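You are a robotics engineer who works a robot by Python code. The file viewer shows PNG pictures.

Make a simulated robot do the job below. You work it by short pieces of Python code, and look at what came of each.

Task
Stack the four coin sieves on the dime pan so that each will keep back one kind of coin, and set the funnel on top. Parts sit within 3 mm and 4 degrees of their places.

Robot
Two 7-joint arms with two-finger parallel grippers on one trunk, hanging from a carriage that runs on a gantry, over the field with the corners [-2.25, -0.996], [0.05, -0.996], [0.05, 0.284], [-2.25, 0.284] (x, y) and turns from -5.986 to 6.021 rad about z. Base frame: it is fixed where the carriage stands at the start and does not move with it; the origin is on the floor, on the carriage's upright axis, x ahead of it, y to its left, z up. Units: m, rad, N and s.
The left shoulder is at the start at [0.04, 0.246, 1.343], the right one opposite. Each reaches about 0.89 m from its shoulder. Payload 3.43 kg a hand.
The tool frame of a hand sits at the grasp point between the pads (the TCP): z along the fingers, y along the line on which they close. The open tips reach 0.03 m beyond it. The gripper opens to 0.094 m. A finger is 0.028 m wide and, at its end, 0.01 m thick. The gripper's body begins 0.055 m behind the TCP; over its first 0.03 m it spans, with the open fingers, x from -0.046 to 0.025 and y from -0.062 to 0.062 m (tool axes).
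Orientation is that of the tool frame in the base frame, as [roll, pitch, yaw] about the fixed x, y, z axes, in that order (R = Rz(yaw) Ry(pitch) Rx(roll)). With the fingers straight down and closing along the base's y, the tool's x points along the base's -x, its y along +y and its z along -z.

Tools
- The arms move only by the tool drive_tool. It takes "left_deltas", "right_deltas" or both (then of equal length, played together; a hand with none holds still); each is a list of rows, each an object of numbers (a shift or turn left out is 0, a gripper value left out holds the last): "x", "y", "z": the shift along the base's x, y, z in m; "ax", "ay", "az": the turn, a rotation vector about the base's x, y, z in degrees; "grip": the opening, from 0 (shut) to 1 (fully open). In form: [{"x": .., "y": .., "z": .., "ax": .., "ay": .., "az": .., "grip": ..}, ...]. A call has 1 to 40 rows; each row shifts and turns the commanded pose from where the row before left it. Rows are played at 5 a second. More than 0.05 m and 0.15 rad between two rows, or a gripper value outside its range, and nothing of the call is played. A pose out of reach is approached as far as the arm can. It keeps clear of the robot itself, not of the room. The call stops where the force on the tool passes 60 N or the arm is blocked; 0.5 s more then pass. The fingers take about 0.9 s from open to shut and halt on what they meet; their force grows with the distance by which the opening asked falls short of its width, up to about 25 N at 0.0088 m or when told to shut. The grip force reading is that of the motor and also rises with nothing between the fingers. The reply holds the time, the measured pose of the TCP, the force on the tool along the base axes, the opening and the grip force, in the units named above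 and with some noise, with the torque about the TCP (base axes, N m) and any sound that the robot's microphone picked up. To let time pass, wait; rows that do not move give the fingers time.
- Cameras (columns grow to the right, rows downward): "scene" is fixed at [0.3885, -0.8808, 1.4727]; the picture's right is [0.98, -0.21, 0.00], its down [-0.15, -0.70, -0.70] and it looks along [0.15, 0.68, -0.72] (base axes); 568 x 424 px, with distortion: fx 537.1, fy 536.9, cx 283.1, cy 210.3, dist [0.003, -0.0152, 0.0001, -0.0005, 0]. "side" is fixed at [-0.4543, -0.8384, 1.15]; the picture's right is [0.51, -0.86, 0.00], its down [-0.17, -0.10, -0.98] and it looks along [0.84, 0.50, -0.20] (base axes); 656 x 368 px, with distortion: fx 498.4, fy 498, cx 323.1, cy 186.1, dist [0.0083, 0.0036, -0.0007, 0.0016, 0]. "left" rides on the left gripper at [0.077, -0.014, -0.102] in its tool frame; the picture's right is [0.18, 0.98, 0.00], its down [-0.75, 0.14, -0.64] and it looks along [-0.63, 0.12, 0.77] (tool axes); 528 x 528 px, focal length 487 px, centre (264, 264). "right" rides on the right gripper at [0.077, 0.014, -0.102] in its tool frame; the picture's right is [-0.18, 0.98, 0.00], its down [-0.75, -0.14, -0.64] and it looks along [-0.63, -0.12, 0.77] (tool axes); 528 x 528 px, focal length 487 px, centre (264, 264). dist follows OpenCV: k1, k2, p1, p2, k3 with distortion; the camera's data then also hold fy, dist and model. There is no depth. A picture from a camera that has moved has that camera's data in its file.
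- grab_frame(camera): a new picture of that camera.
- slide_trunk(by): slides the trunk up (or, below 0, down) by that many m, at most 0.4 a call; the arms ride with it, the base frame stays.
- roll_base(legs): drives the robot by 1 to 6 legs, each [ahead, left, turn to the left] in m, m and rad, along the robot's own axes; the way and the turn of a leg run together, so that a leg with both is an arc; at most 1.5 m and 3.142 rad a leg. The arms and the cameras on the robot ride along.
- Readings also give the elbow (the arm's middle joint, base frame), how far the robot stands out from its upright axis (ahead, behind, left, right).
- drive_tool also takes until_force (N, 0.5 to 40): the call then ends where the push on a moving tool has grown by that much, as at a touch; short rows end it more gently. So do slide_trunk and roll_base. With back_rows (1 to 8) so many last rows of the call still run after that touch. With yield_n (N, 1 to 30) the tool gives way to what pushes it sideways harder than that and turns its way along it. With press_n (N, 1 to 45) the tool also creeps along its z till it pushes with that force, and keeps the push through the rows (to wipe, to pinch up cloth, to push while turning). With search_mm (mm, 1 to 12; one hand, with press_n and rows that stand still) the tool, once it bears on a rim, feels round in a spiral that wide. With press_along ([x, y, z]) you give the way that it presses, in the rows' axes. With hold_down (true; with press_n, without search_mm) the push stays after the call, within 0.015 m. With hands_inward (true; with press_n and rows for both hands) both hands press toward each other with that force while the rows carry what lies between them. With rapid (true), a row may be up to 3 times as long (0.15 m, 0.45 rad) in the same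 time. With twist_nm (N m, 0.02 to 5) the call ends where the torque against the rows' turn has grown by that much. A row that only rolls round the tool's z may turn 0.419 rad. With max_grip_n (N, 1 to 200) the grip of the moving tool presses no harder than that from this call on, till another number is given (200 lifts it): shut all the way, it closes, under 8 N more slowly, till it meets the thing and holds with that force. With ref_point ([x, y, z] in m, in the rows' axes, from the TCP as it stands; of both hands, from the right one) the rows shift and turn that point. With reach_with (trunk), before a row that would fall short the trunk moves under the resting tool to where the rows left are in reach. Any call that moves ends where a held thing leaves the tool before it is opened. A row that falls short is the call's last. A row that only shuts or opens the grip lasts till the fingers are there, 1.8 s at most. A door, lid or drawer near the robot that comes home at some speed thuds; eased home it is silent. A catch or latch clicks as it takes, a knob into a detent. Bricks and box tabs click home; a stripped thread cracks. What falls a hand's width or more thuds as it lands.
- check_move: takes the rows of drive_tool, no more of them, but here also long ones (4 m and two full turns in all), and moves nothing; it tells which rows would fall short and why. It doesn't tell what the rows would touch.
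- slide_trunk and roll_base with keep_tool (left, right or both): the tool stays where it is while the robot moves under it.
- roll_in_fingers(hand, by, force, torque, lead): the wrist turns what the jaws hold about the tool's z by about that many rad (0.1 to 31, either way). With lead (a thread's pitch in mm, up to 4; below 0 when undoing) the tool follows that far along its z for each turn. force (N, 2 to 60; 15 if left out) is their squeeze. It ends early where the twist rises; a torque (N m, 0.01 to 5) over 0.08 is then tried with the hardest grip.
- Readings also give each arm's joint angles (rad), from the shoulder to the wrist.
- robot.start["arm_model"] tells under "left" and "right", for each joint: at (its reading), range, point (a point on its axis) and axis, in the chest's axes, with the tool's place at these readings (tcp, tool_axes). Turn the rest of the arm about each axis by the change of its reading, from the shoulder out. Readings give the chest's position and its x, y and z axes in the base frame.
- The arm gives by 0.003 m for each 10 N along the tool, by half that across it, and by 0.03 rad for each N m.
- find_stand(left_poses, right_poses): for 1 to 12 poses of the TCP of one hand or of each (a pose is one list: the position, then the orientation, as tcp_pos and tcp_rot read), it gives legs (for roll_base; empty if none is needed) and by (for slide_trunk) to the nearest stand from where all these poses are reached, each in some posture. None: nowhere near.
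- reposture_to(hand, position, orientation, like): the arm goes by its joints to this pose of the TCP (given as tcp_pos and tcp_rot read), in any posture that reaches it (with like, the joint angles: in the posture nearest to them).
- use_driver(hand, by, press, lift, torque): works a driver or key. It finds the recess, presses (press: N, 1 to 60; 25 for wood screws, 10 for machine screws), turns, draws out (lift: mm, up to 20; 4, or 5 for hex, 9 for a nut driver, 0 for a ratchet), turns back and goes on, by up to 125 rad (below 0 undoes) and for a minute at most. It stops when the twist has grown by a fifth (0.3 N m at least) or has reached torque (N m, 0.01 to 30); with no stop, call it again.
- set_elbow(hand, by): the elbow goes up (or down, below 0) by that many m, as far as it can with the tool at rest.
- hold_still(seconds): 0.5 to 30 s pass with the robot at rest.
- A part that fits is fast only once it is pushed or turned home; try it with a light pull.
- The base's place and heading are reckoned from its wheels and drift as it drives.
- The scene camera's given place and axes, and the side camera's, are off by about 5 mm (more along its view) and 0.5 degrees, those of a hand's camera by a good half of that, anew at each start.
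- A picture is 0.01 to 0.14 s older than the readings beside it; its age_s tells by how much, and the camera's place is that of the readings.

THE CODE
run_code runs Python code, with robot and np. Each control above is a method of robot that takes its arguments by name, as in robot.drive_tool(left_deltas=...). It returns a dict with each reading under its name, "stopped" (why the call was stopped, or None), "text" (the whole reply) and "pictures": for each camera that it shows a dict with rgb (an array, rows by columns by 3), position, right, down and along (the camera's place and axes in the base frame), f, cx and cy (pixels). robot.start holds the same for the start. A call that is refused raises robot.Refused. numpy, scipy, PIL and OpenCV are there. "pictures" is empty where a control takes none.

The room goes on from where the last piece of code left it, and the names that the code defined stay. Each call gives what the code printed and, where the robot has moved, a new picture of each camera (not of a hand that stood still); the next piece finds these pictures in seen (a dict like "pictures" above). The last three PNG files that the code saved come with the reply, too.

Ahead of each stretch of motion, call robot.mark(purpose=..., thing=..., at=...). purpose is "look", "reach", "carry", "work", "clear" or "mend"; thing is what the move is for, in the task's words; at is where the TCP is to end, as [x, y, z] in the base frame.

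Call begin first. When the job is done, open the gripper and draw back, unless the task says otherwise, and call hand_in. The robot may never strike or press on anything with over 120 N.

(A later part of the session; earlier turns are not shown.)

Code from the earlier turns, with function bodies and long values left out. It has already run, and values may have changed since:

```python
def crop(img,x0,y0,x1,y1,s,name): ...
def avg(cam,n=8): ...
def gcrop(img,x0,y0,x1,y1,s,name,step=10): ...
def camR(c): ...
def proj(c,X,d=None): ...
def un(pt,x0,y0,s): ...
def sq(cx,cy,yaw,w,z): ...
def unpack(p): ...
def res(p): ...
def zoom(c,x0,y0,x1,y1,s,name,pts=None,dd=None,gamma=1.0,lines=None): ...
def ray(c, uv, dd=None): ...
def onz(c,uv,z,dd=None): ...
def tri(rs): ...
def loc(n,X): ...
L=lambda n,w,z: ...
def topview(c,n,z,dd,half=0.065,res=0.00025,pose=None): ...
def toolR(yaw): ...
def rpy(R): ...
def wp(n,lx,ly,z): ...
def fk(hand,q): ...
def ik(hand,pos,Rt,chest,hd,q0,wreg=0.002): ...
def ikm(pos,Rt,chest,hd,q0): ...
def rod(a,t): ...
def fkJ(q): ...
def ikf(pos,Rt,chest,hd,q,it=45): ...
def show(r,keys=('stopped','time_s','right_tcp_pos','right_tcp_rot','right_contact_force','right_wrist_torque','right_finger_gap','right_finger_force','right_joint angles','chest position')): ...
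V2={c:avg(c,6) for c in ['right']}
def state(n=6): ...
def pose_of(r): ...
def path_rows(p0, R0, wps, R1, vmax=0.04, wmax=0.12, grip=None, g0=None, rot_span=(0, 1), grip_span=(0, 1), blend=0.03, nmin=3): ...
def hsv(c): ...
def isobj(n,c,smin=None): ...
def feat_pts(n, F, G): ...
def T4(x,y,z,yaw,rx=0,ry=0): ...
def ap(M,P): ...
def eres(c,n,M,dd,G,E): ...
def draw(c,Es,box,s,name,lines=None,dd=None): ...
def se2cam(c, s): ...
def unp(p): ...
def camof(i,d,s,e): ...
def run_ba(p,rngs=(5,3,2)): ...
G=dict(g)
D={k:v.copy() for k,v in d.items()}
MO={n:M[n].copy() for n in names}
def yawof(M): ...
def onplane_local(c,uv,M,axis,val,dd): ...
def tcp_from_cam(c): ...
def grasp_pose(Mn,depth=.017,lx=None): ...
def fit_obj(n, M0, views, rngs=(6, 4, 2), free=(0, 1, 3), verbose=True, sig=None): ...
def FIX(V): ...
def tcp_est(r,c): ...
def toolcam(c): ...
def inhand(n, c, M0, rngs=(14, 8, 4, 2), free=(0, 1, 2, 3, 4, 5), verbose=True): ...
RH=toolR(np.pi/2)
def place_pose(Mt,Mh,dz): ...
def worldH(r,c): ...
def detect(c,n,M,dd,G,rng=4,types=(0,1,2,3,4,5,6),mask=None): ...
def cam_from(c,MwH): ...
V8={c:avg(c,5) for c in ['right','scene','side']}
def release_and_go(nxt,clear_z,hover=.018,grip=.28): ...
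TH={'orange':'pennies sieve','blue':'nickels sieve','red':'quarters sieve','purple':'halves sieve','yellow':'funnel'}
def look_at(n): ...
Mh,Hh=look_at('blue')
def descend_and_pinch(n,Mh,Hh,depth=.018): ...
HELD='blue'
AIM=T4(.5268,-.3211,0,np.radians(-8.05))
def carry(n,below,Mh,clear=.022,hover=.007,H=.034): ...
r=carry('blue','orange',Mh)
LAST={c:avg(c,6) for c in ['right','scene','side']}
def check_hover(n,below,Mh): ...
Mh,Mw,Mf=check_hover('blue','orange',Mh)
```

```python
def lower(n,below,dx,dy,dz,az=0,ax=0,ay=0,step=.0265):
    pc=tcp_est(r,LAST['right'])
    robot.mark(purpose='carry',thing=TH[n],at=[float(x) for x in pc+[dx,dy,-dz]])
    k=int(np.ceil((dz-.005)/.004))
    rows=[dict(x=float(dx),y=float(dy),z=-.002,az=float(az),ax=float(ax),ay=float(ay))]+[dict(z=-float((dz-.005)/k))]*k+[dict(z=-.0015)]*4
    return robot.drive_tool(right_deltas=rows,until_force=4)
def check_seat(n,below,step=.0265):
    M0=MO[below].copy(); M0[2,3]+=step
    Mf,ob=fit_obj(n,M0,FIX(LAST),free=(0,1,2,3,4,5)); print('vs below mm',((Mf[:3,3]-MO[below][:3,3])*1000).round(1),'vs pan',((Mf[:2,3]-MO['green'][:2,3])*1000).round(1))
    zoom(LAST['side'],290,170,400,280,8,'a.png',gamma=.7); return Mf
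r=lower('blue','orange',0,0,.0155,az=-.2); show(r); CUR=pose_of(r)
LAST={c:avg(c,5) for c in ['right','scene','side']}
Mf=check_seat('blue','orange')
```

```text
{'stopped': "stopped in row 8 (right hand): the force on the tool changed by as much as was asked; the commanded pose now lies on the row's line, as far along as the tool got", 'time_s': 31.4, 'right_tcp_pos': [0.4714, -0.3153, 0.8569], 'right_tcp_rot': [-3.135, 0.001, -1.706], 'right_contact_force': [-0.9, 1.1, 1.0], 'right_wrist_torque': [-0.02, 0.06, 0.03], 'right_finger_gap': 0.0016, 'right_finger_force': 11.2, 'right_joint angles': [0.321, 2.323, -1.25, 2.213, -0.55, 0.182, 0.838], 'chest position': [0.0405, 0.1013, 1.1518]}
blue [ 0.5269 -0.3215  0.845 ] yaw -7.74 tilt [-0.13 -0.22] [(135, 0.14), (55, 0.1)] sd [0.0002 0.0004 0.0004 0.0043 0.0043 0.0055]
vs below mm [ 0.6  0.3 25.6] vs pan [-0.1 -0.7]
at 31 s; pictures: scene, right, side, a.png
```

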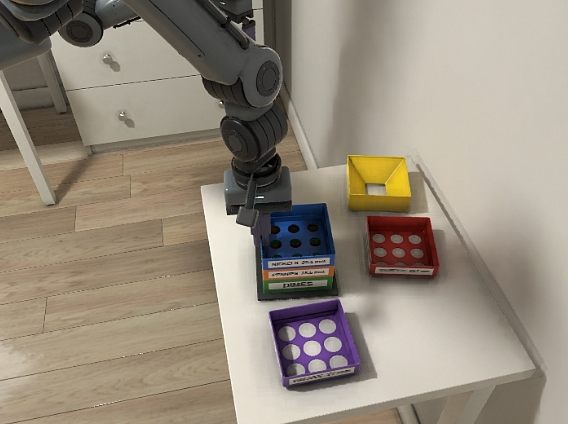

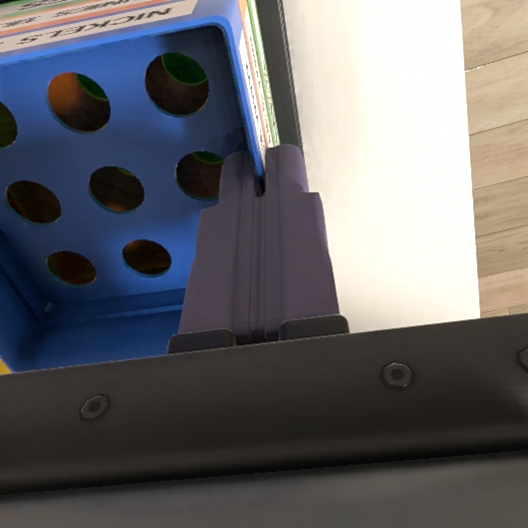

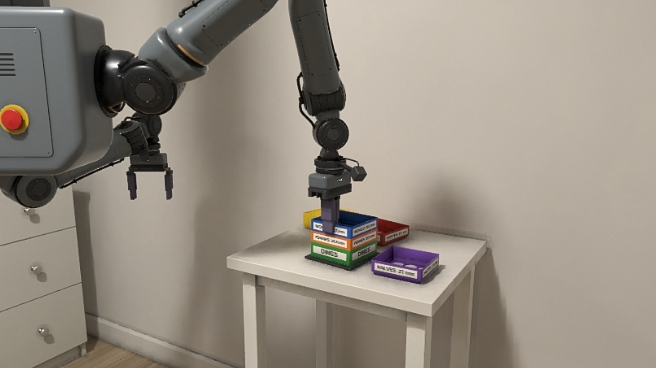

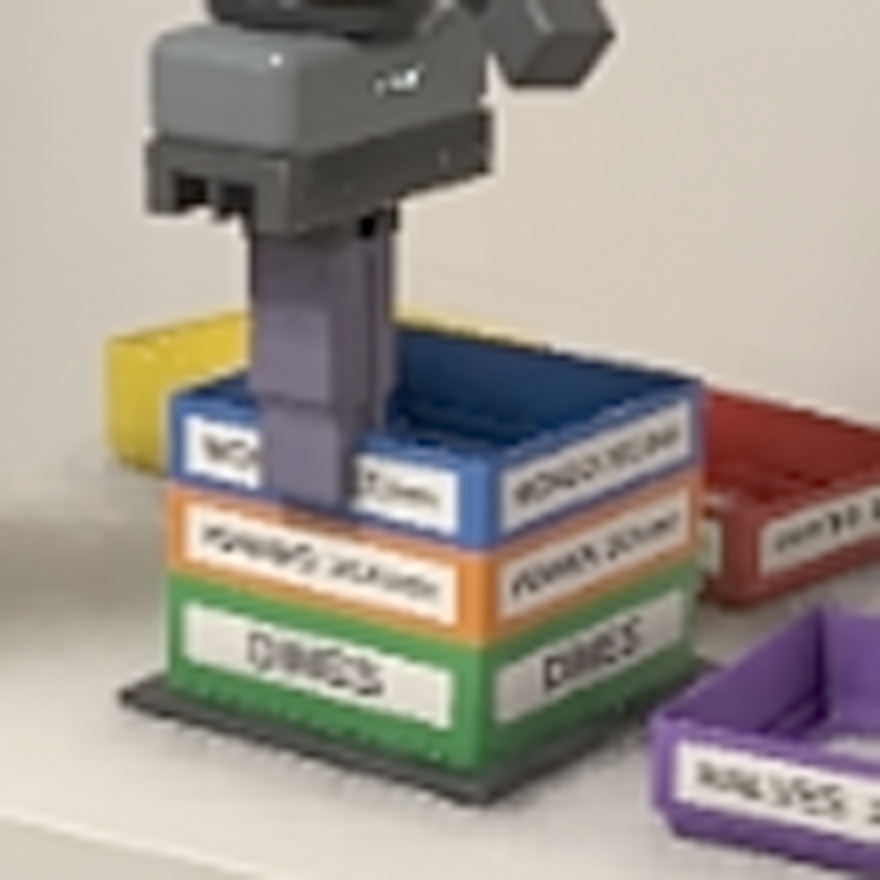

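```python
MO['blue']=T4(*Mf[:3,3],yawof(Mf))
_=fit_obj('red',MO['red'],FIX(LAST))
r=release_and_go('red',.908); show(r); CUR=pose_of(r)
LAST={c:avg(c,5) for c in ['right','scene','side']}
Mh,Hh=look_at('red')
Mf,_=fit_obj('blue',MO['blue'],FIX(LAST),free=(0,1,2,3))
```

```text
red [ 0.7112 -0.3283  0.7831] yaw -14.66 tilt [0. 0.] [(162, 0.11), (18, 0.08)] sd [0.0002 0.0002 0.0045]
13 every row is in reach
{'stopped': None, 'time_s': 35.5, 'right_tcp_pos': [0.6584, -0.3149, 0.8315], 'right_tcp_rot': [3.139, -0.001, -1.826], 'right_contact_force': [-0.2, 0.0, 0.5], 'right_wrist_torque': [0.0, 0.02, 0.01], 'right_finger_gap': 0.0261, 'right_finger_force': 0.0, 'right_joint angles': [-0.218, 1.99, -0.553, 1.578, -0.778, 0.405, 0.916], 'chest position': [0.0405, 0.1013, 1.1522]}
red [ 0.0536 -0.0004 -0.0474] yaw -0.1 tilt [-0.04 -0.04] [(168, 0.28)] sd [0.0001 0.0001 0.0002 0.0013]
expected in hand frame [ 0.0544  0.0003 -0.0474] 0.16
blue [ 0.527  -0.3217  0.8449] yaw -7.74 tilt [0. 0.] [(151, 0.15), (70, 0.08)] sd [0.0002 0.0004 0.0003 0.0041]
at 35 s; pictures: scene, right, side, a.png
```

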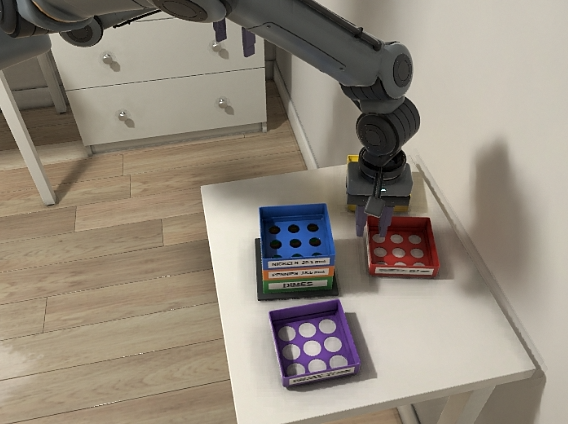

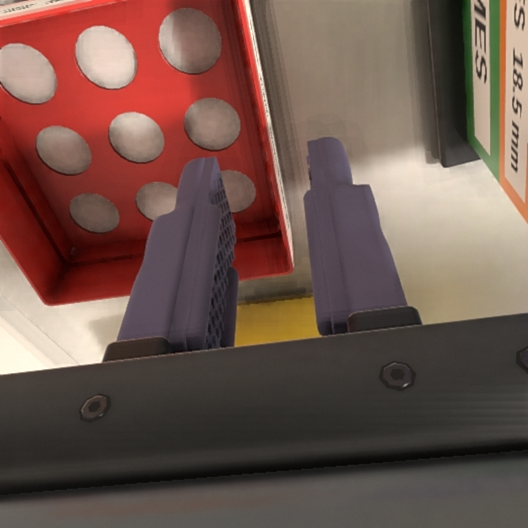

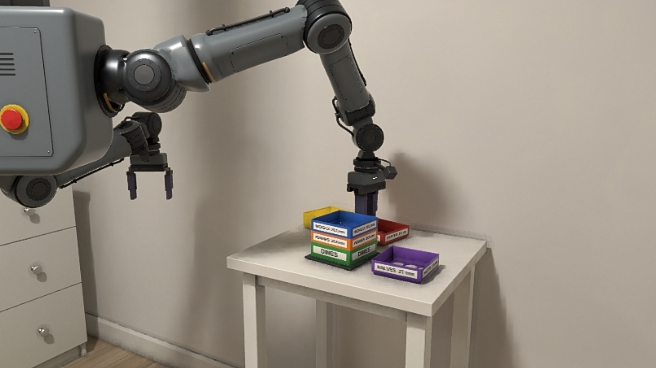

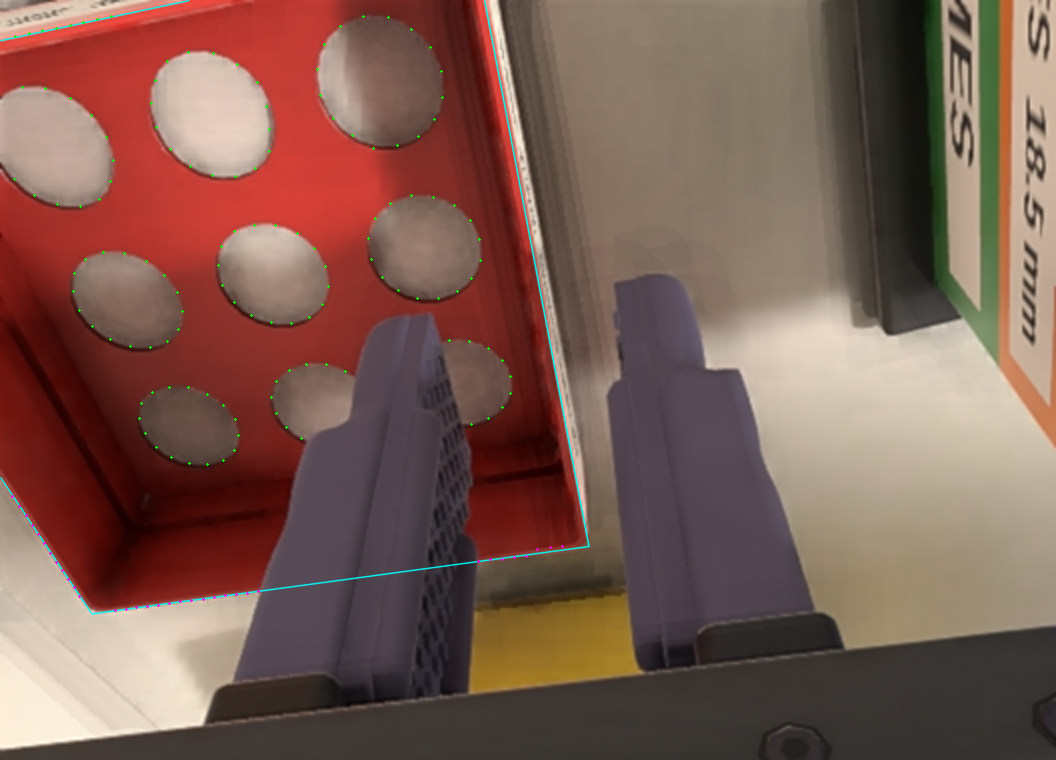

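```python
r=descend_and_pinch('red',Mh,Hh); show(r); CUR=pose_of(r); HELD='red'
LAST={c:avg(c,4) for c in ['right']}
Mh,ob,q=inhand('red',LAST['right'],T4(.0542,0,-.012,0),rngs=(10,4,2),free=(0,1,2,3))
```

```text
{'stopped': None, 'time_s': 38.1, 'right_tcp_pos': [0.6579, -0.3147, 0.7951], 'right_tcp_rot': [3.14, 0.0, -1.831], 'right_contact_force': [0.3, -0.4, 0.0], 'right_wrist_torque': [0.06, -0.02, 0.02], 'right_finger_gap': 0.0015, 'right_finger_force': 11.8, 'right_joint angles': [-0.311, 1.909, -0.478, 1.531, -0.773, 0.353, 0.899], 'chest position': [0.0405, 0.1013, 1.1522]}
red [ 0.0543  0.0002 -0.0113] yaw -0.22 tilt [0. 0.] [(169, 0.42)] sd [0.0001 0.0001 0.0001 0.0012]
at 38 s; pictures: scene, right, side
```

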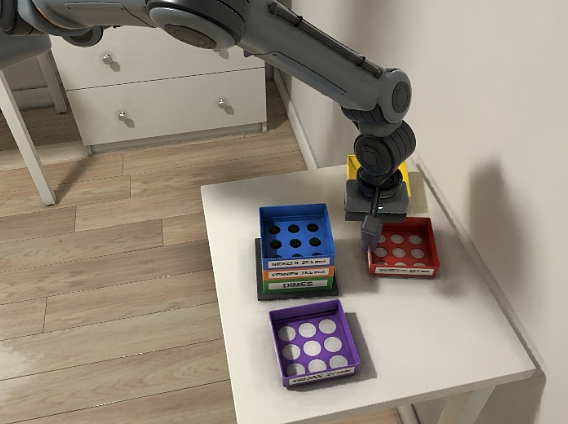

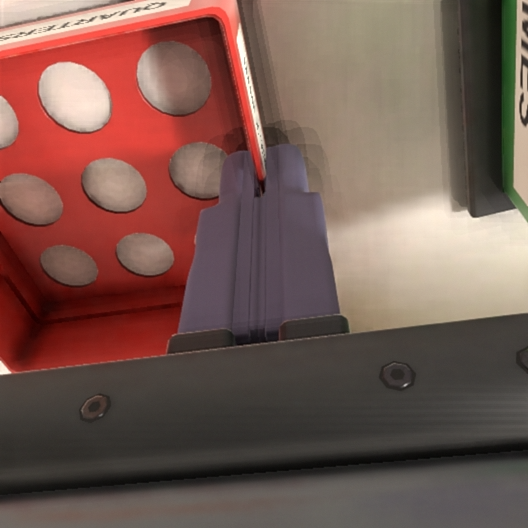

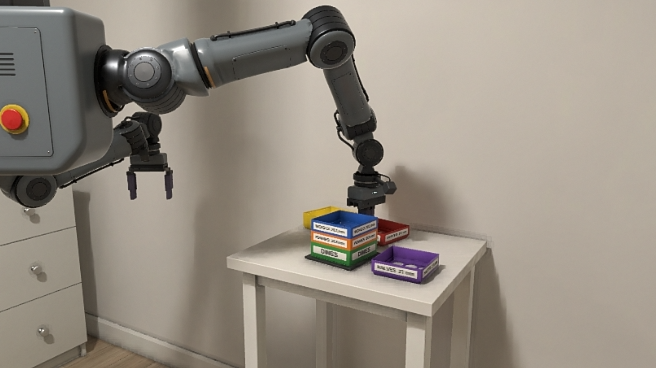

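```python
r=carry('red','blue',Mh); show(r); CUR=pose_of(r)
LAST={c:avg(c,6) for c in ['right','scene','side']}
Mh,Mw,Mf=check_hover('red','blue',Mh)
```

```text
14 [ 0.47298629 -0.31385222  0.89737714] every row is in reach
{'stopped': None, 'time_s': 41.4, 'right_tcp_pos': [0.4737, -0.3146, 0.9], 'right_tcp_rot': [3.14, -0.001, -1.704], 'right_contact_force': [-0.6, 0.5, -0.7], 'right_wrist_torque': [-0.02, 0.01, 0.01], 'right_finger_gap': 0.0014, 'right_finger_force': 11.8, 'right_joint angles': [0.421, 2.405, -1.19, 2.236, -0.684, 0.279, 0.827], 'chest position': [0.0392, 0.1004, 1.1517]}
red [ 0.0541 -0.0004 -0.0112] yaw -0.25 tilt [ 0.14 -0.26] [(188, 0.43)] sd [0.0001 0.0001 0.0003 0.0013 0.0028 0.0033]
by hand [ 0.527  -0.3218  0.8879] -7.93 [ 0.17 -0.2 ]
red [ 0.5283 -0.3221  0.8869] yaw -7.54 tilt [ 0.5  -0.03] [(156, 0.14), (86, 0.11)] sd [0.0002 0.0003 0.0003 0.0042 0.0037 0.0046]
blue [ 0.5266 -0.3219  0.845 ] yaw -7.63 tilt [0. 0.] [(45, 0.09), (47, 0.1)] sd [0.0004 0.0003 0.0068]
at 41 s; pictures: scene, right, side, c.png, a.png, b.png
```

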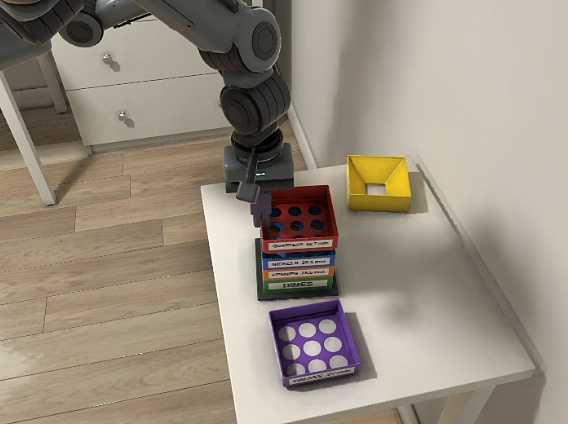

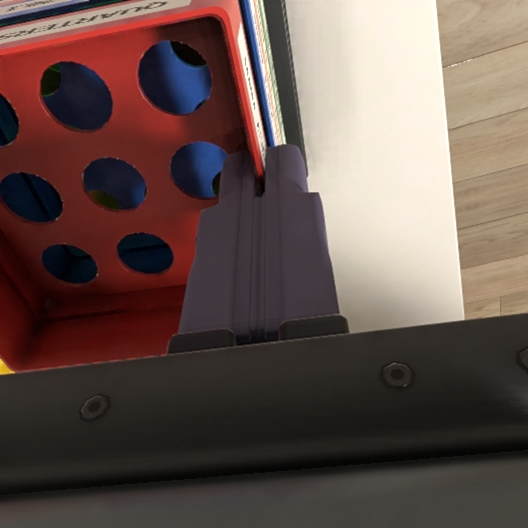

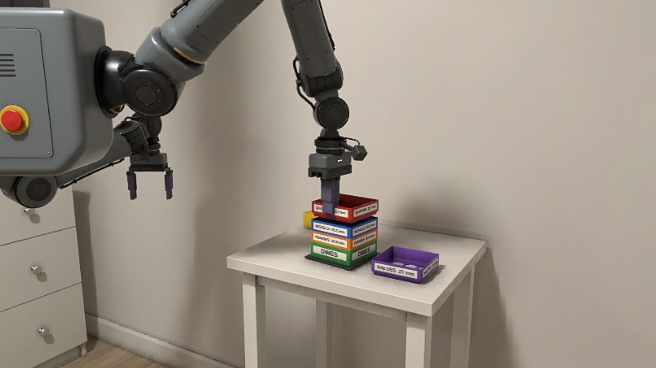

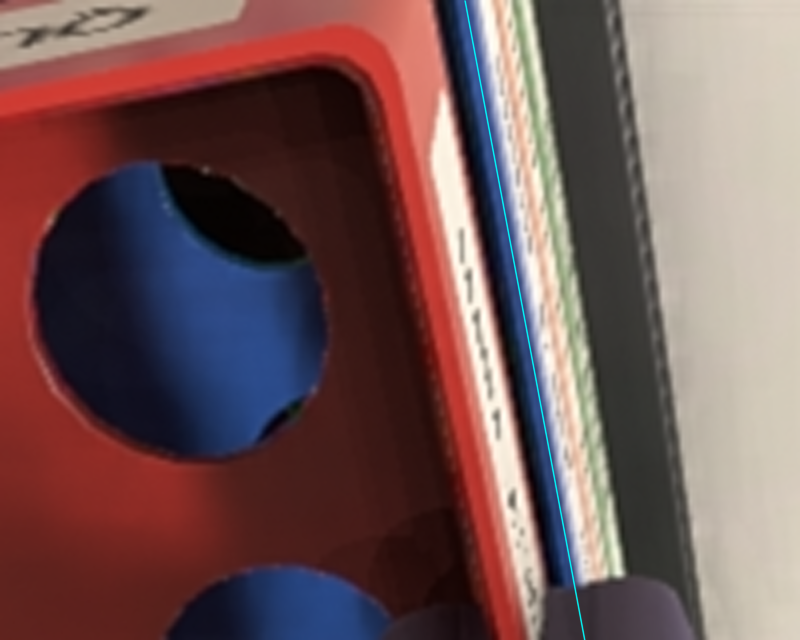

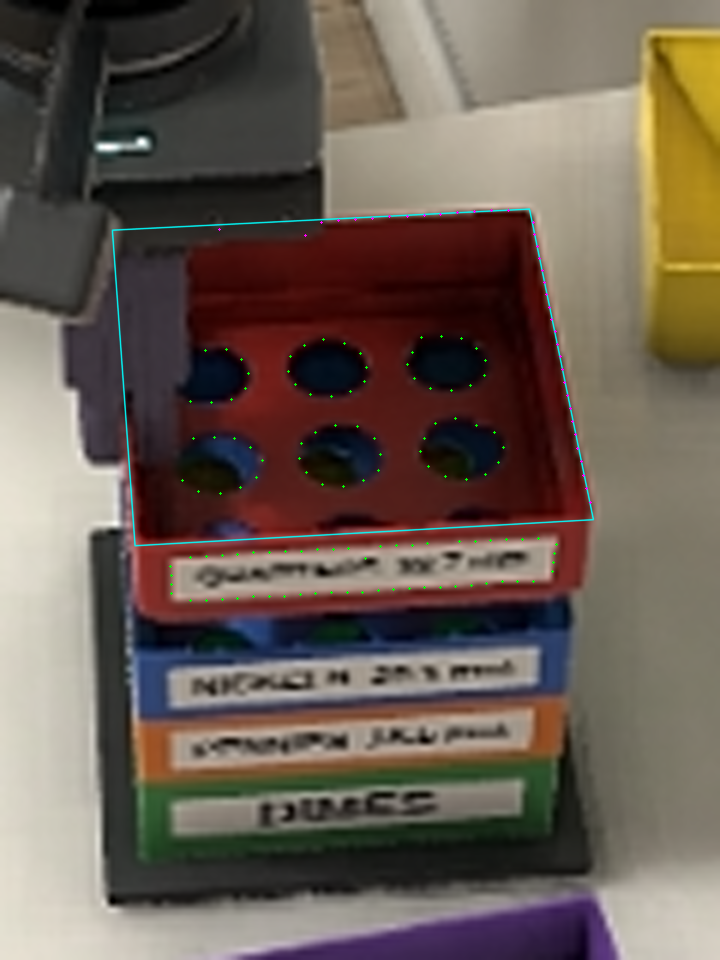

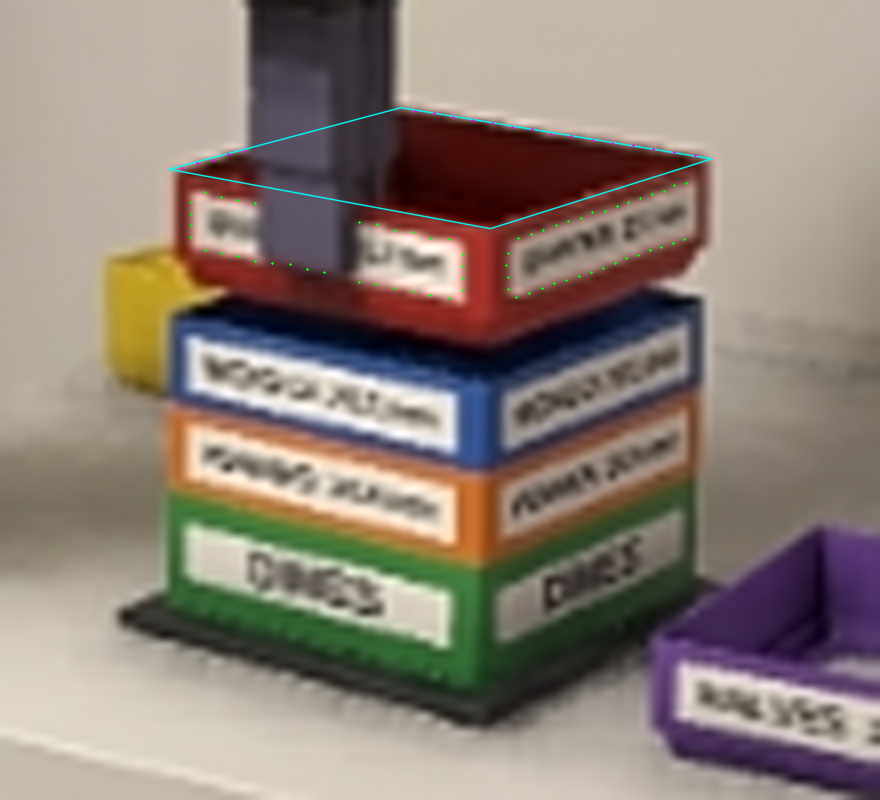

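```python
r=lower('red','blue',-.0011,.0009,.016,az=-.2); show(r); CUR=pose_of(r)
LAST={c:avg(c,5) for c in ['right','scene','side']}
Mf=check_seat('red','blue')
```

```text
{'stopped': "stopped in row 8 (right hand): the force on the tool changed by as much as was asked; the commanded pose now lies on the row's line, as far along as the tool got", 'time_s': 43.6, 'right_tcp_pos': [0.4723, -0.3125, 0.8835], 'right_tcp_rot': [-3.141, -0.001, -1.704], 'right_contact_force': [-0.3, -0.1, 0.0], 'right_wrist_torque': [0.03, 0.0, -0.01], 'right_finger_gap': 0.0014, 'right_finger_force': 11.6, 'right_joint angles': [0.417, 2.368, -1.218, 2.232, -0.667, 0.237, 0.826], 'chest position': [0.0393, 0.1003, 1.1517]}
red [ 0.5267 -0.3213  0.871 ] yaw -7.6 tilt [ 0.08 -0.16] [(158, 0.14), (87, 0.1)] sd [0.0002 0.0003 0.0003 0.0042 0.0037 0.0047]
vs below mm [-0.2  0.2 26. ] vs pan [-0.3 -0.4]
at 44 s; pictures: scene, right, side, a.png
```

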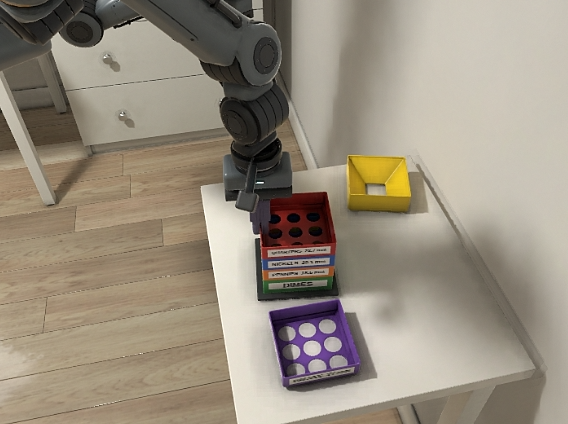

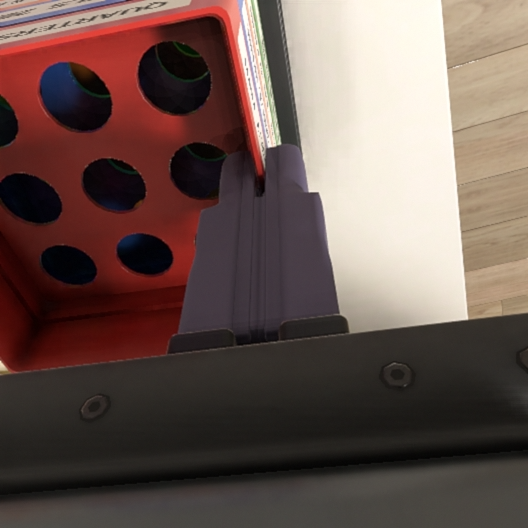

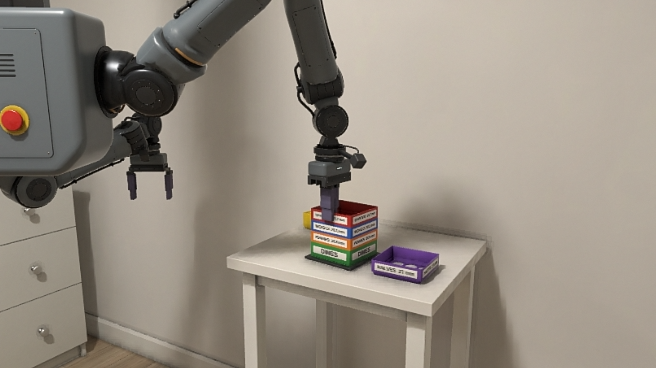

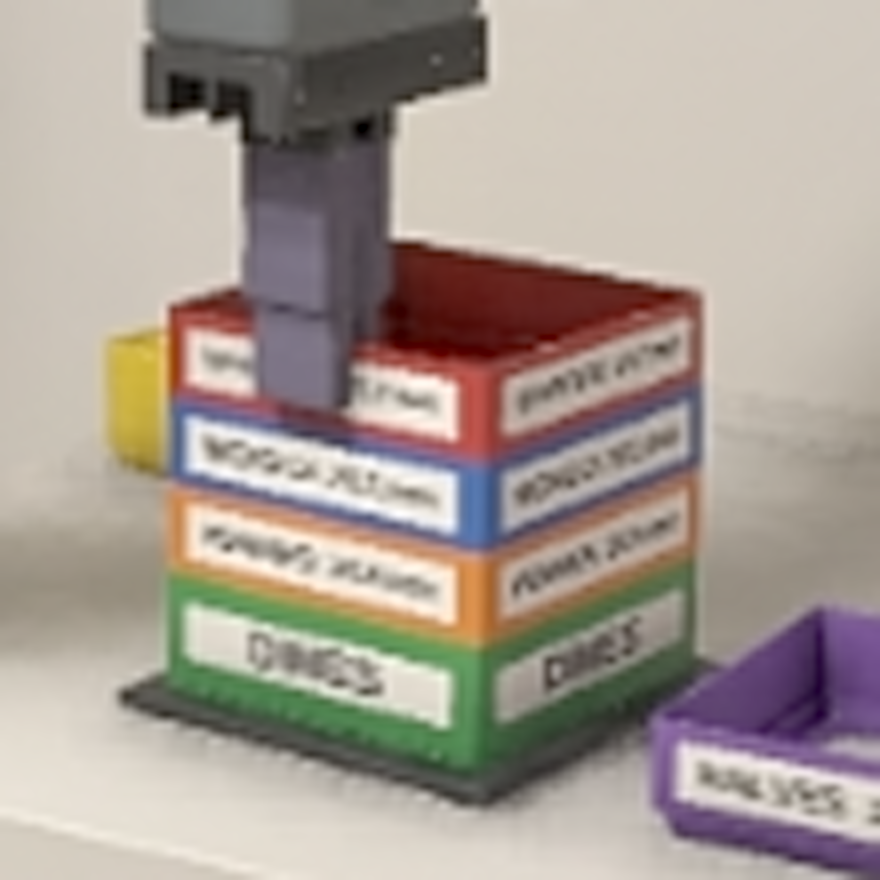

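```python
MO['red']=T4(*Mf[:3,3],yawof(Mf))
_=fit_obj('purple',MO['purple'],FIX(LAST))
r=release_and_go('purple',.932); show(r); CUR=pose_of(r)
LAST={c:avg(c,5) for c in ['right','scene','side']}
Mh,Hh=look_at('purple')
Mf,_=fit_obj('red',MO['red'],FIX(LAST),free=(0,1,2,3))
```

```text
purple [ 0.5175 -0.4772  0.7831] yaw -0.78 tilt [0. 0.] [(167, 0.13), (72, 0.14)] sd [0.0002 0.0001 0.0038]
13 every row is in reach
{'stopped': None, 'time_s': 47.4, 'right_tcp_pos': [0.4618, -0.4764, 0.8305], 'right_tcp_rot': [3.14, 0.003, -1.589], 'right_contact_force': [0.0, 0.3, 0.0], 'right_wrist_torque': [0.0, 0.0, 0.01], 'right_finger_gap': 0.0264, 'right_finger_force': 0.0, 'right_joint angles': [0.506, 2.225, -1.607, 1.772, -0.52, 0.391, 0.34], 'chest position': [0.0393, 0.1004, 1.1515]}
purple [ 0.054  0.001 -0.046] yaw 0.33 tilt [-0.09  0.1 ] [(156, 0.28)] sd [0.0001 0.0001 0.0002 0.0014]
expected in hand frame [ 0.0553  0.0005 -0.0474] 0.35
red [ 0.5266 -0.3214  0.8711] yaw -7.66 tilt [0. 0.] [(73, 0.09), (97, 0.11)] sd [0.0003 0.0004 0.0003 0.005 ]
at 47 s; pictures: scene, right, side, a.png
```

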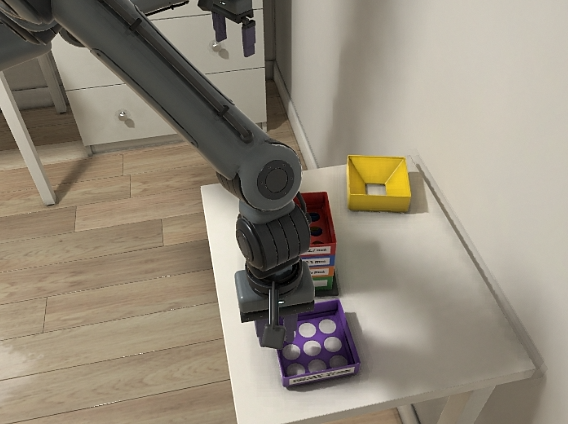

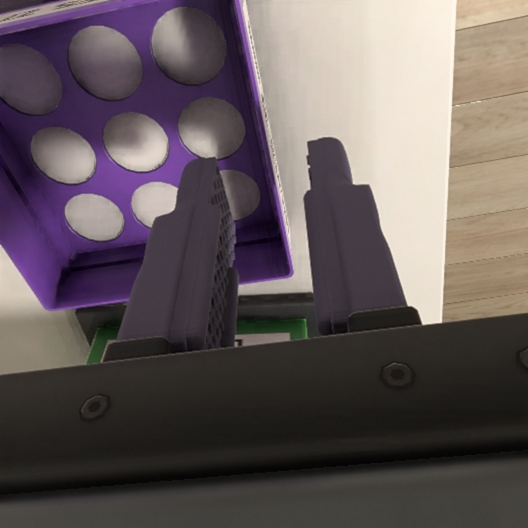

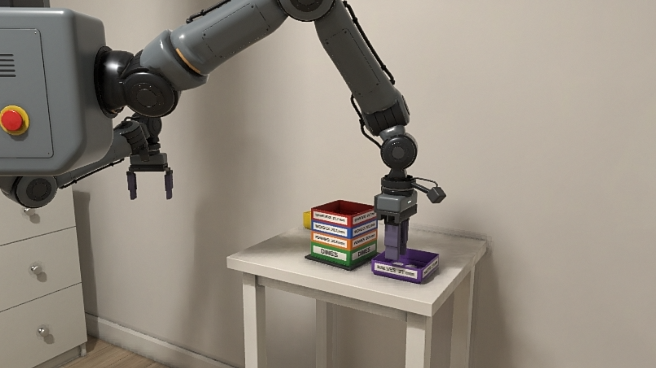

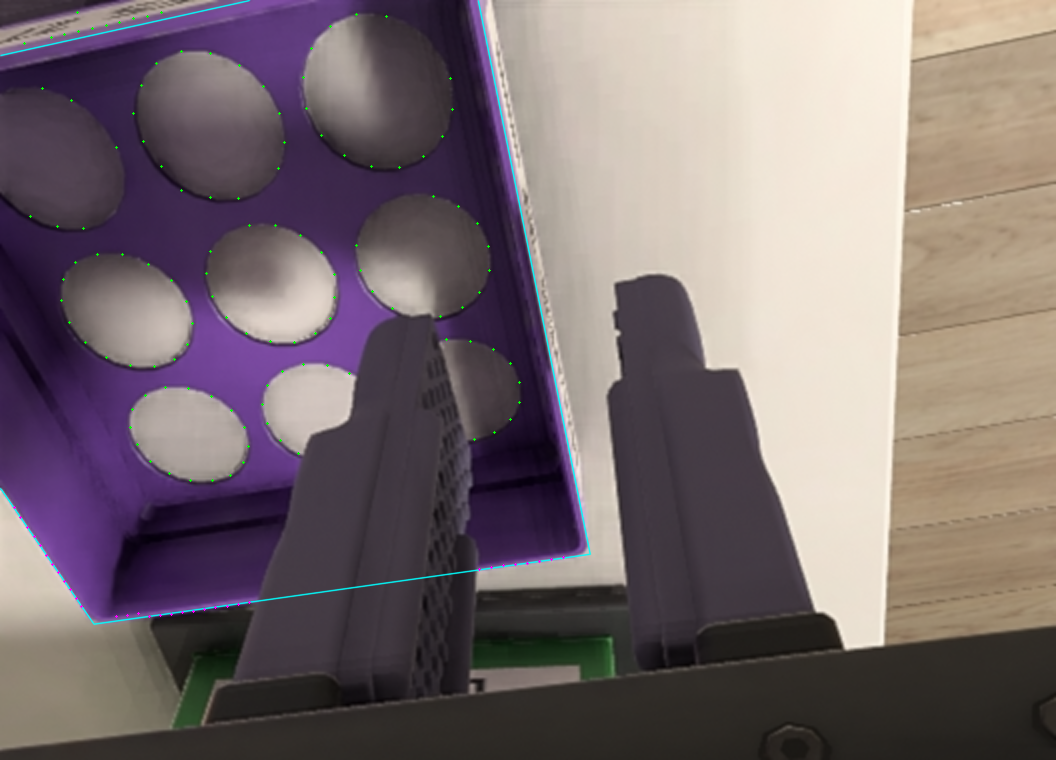

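```python
r=descend_and_pinch('purple',Mh,Hh); show(r); CUR=pose_of(r); HELD='purple'
LAST={c:avg(c,4) for c in ['right']}
Mh,ob,q=inhand('purple',LAST['right'],T4(.0542,0,-.012,0),rngs=(10,4,2),free=(0,1,2,3))
```

```text
{'stopped': None, 'time_s': 50.0, 'right_tcp_pos': [0.4627, -0.4743, 0.7964], 'right_tcp_rot': [-3.142, 0.0, -1.584], 'right_contact_force': [0.4, 0.4, -0.6], 'right_wrist_torque': [-0.03, -0.02, 0.02], 'right_finger_gap': 0.0013, 'right_finger_force': 25.3, 'right_joint angles': [0.524, 2.15, -1.665, 1.742, -0.473, 0.344, 0.346], 'chest position': [0.0393, 0.1004, 1.1515]}
purple [ 0.054  -0.0001 -0.0123] yaw -0.09 tilt [0. 0.] [(160, 0.39)] sd [0.0001 0.0001 0.0001 0.0015]
at 50 s; pictures: scene, right, side
```

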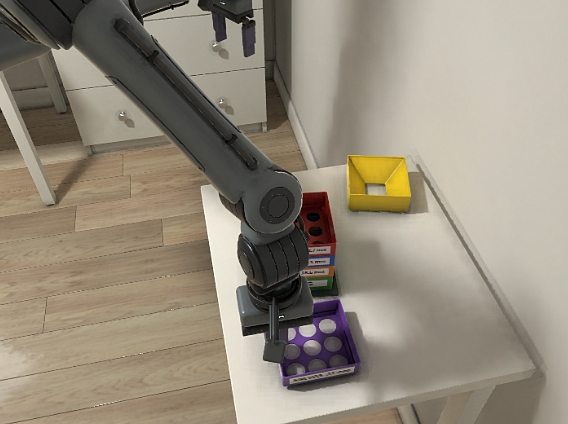

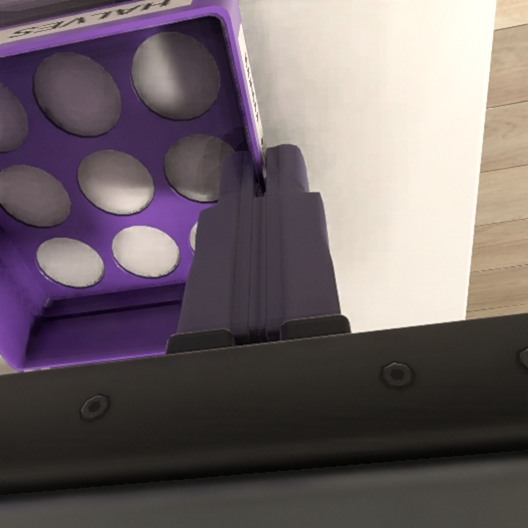

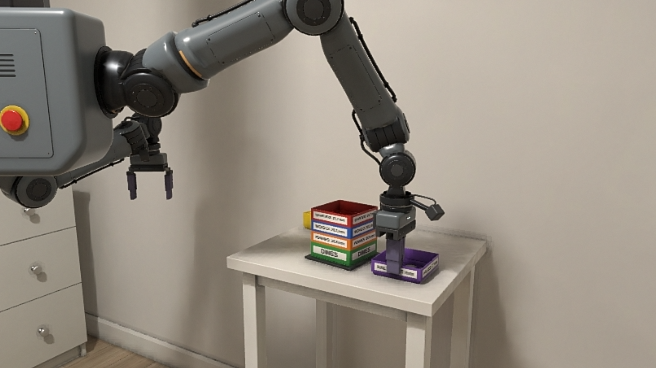

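```python
r=carry('purple','red',Mh,clear=.026); show(r); CUR=pose_of(r)
LAST={c:avg(c,6) for c in ['right','scene','side']}
Mh,Mw,Mf=check_hover('purple','red',Mh)
```

```text
15 [ 0.47329624 -0.31350539  0.92436094] every row is in reach
{'stopped': None, 'time_s': 53.4, 'right_tcp_pos': [0.4745, -0.3134, 0.9248], 'right_tcp_rot': [3.141, 0.001, -1.707], 'right_contact_force': [0.7, 0.2, -0.1], 'right_wrist_torque': [0.02, 0.01, 0.02], 'right_finger_gap': 0.0013, 'right_finger_force': 12.7, 'right_joint angles': [0.639, 2.391, -1.168, 2.238, -0.923, 0.302, 0.785], 'chest position': [0.0393, 0.1004, 1.152]}
purple [ 0.0547  0.001  -0.013 ] yaw -0.07 tilt [0.45 0.7 ] [(160, 0.25)] sd [0.0001 0.0001 0.0003 0.0013 0.003  0.0034]
by hand [ 0.5279 -0.3197  0.9106] -7.97 [0.56 0.56]
purple [ 0.528  -0.3203  0.9094] yaw -7.77 tilt [ 0.42 -0.16] [(164, 0.14), (80, 0.08)] sd [0.0002 0.0003 0.0003 0.0041 0.0036 0.0046]
red [ 0.5265 -0.3215  0.871 ] yaw -7.51 tilt [0. 0.] [(68, 0.15), (77, 0.11)] sd [0.0005 0.0002 0.0065]
at 53 s; pictures: scene, right, side, c.png, a.png, b.png
```

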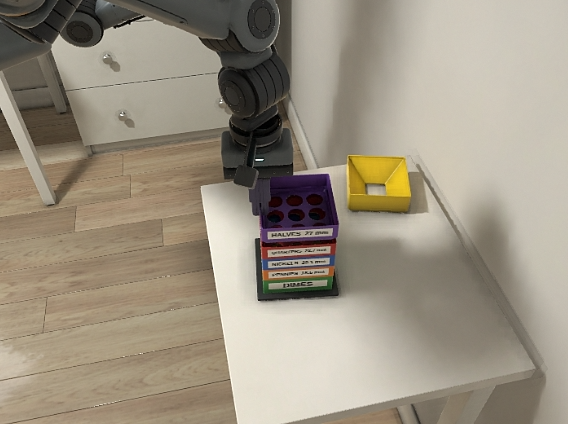

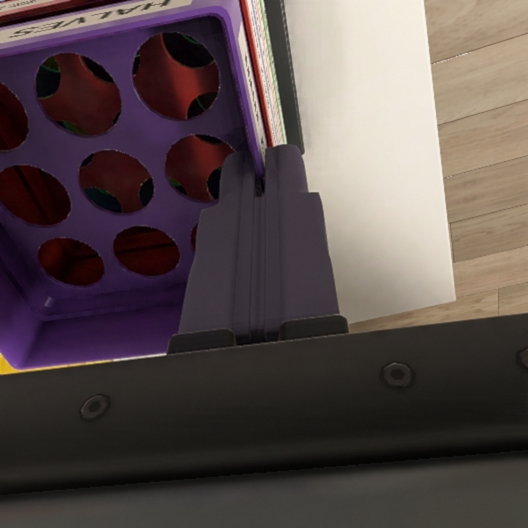

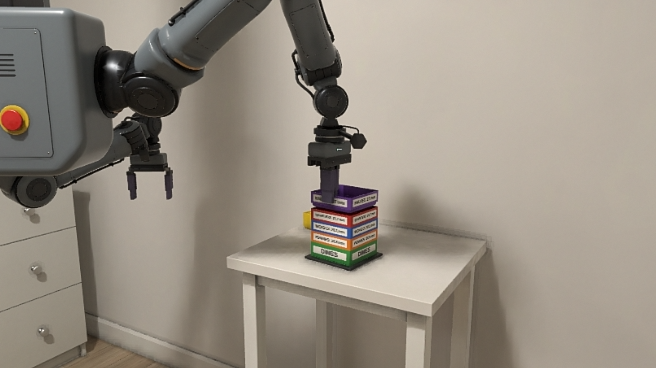

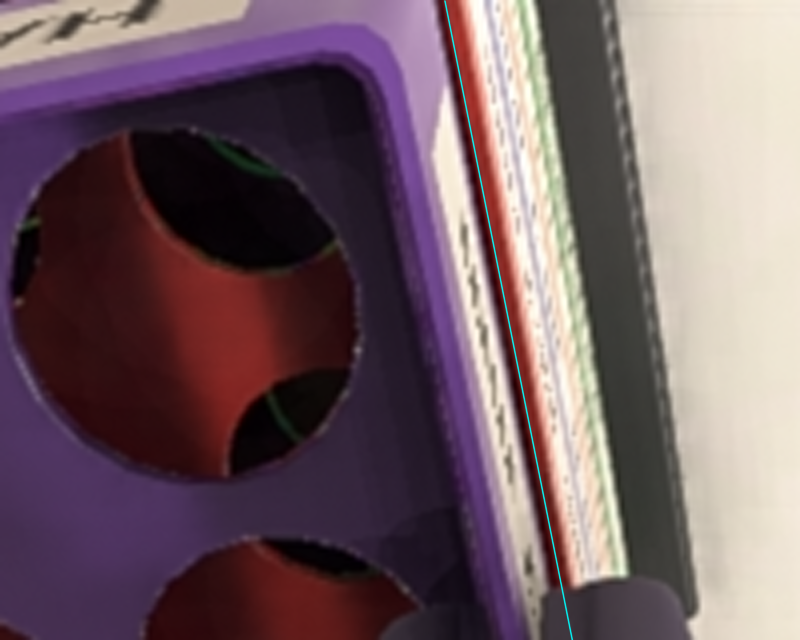

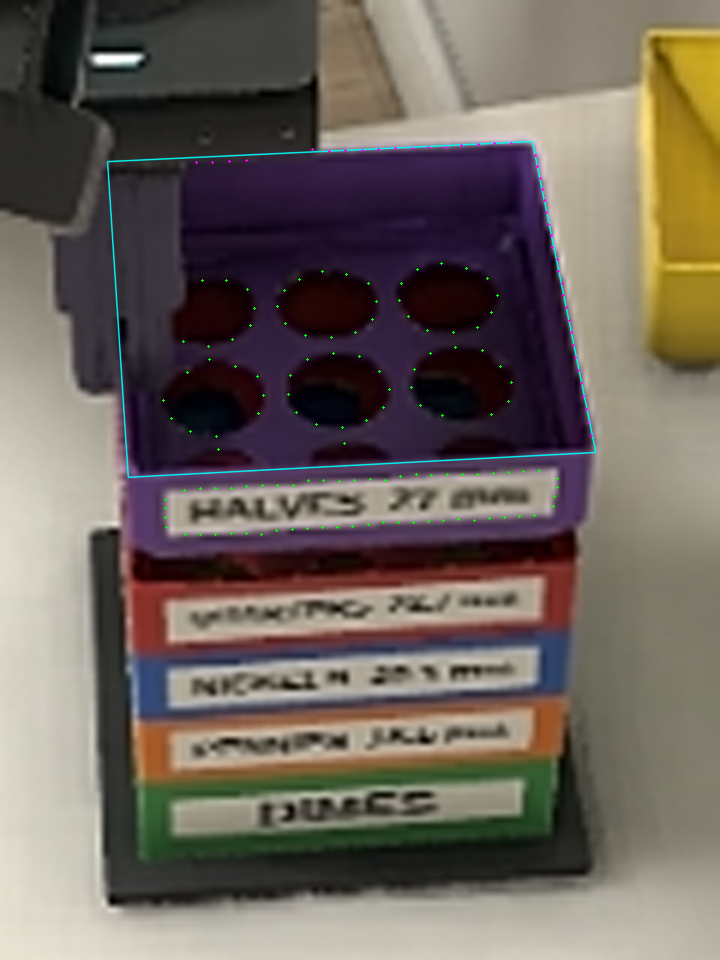

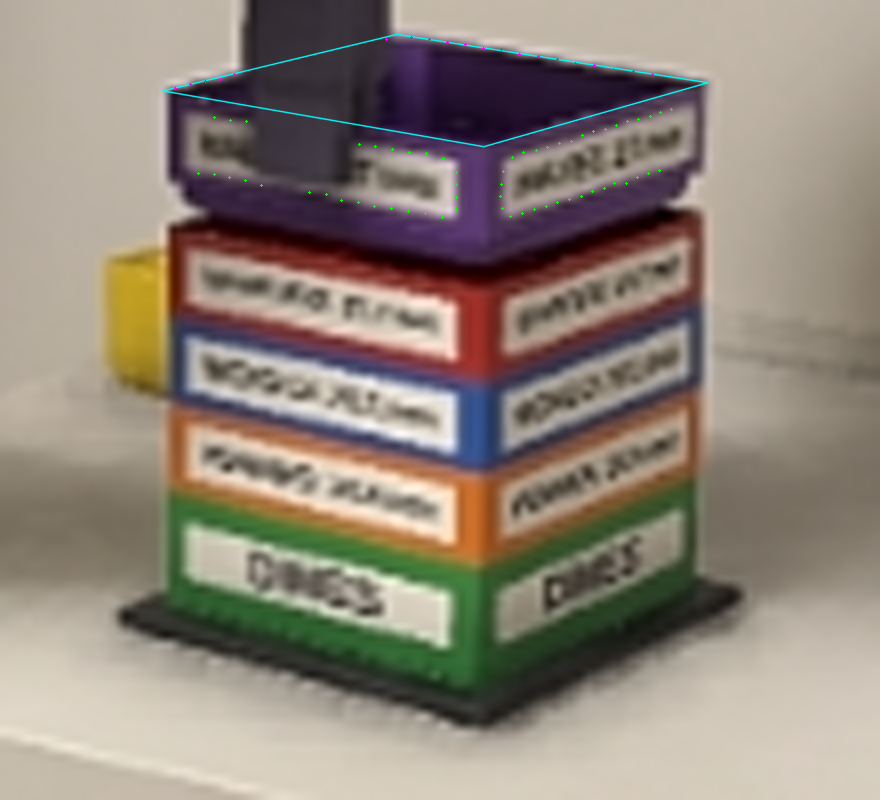

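```python
r=lower('purple','red',-.0010,-.0008,.0135); show(r); CUR=pose_of(r)
LAST={c:avg(c,5) for c in ['right','scene','side']}
Mf=check_seat('purple','red')
_=fit_obj('yellow',MO['yellow'],FIX(LAST))
zoom(V2['right'],0,10,250,330,4,'b.png',dd=D['right'])
```

```text
{'stopped': "stopped in row 8 (right hand): the force on the tool changed by as much as was asked; the commanded pose now lies on the row's line, as far along as the tool got", 'time_s': 55.7, 'right_tcp_pos': [0.4728, -0.3149, 0.9118], 'right_tcp_rot': [-3.141, 0.001, -1.707], 'right_contact_force': [-1.6, -1.1, -0.7], 'right_wrist_torque': [0.0, 0.01, 0.03], 'right_finger_gap': 0.0013, 'right_finger_force': 13.2, 'right_joint angles': [0.639, 2.37, -1.204, 2.232, -0.904, 0.269, 0.778], 'chest position': [0.0393, 0.1004, 1.1519]}
purple [ 0.5266 -0.3226  0.8967] yaw -7.87 tilt [-0.02 -0.15] [(137, 0.13), (53, 0.12)] sd [0.0002 0.0004 0.0004 0.0042 0.004  0.0052]
vs below mm [-0.1 -1.3 25.6] vs pan [-0.3 -1.7]
yellow [ 0.7219 -0.1745  0.7947] yaw -15.53 tilt [0. 0.] [(52, 0.11)] sd [0.0004 0.0006 0.0105]
at 56 s; pictures: scene, right, side, a.png, b.png
```

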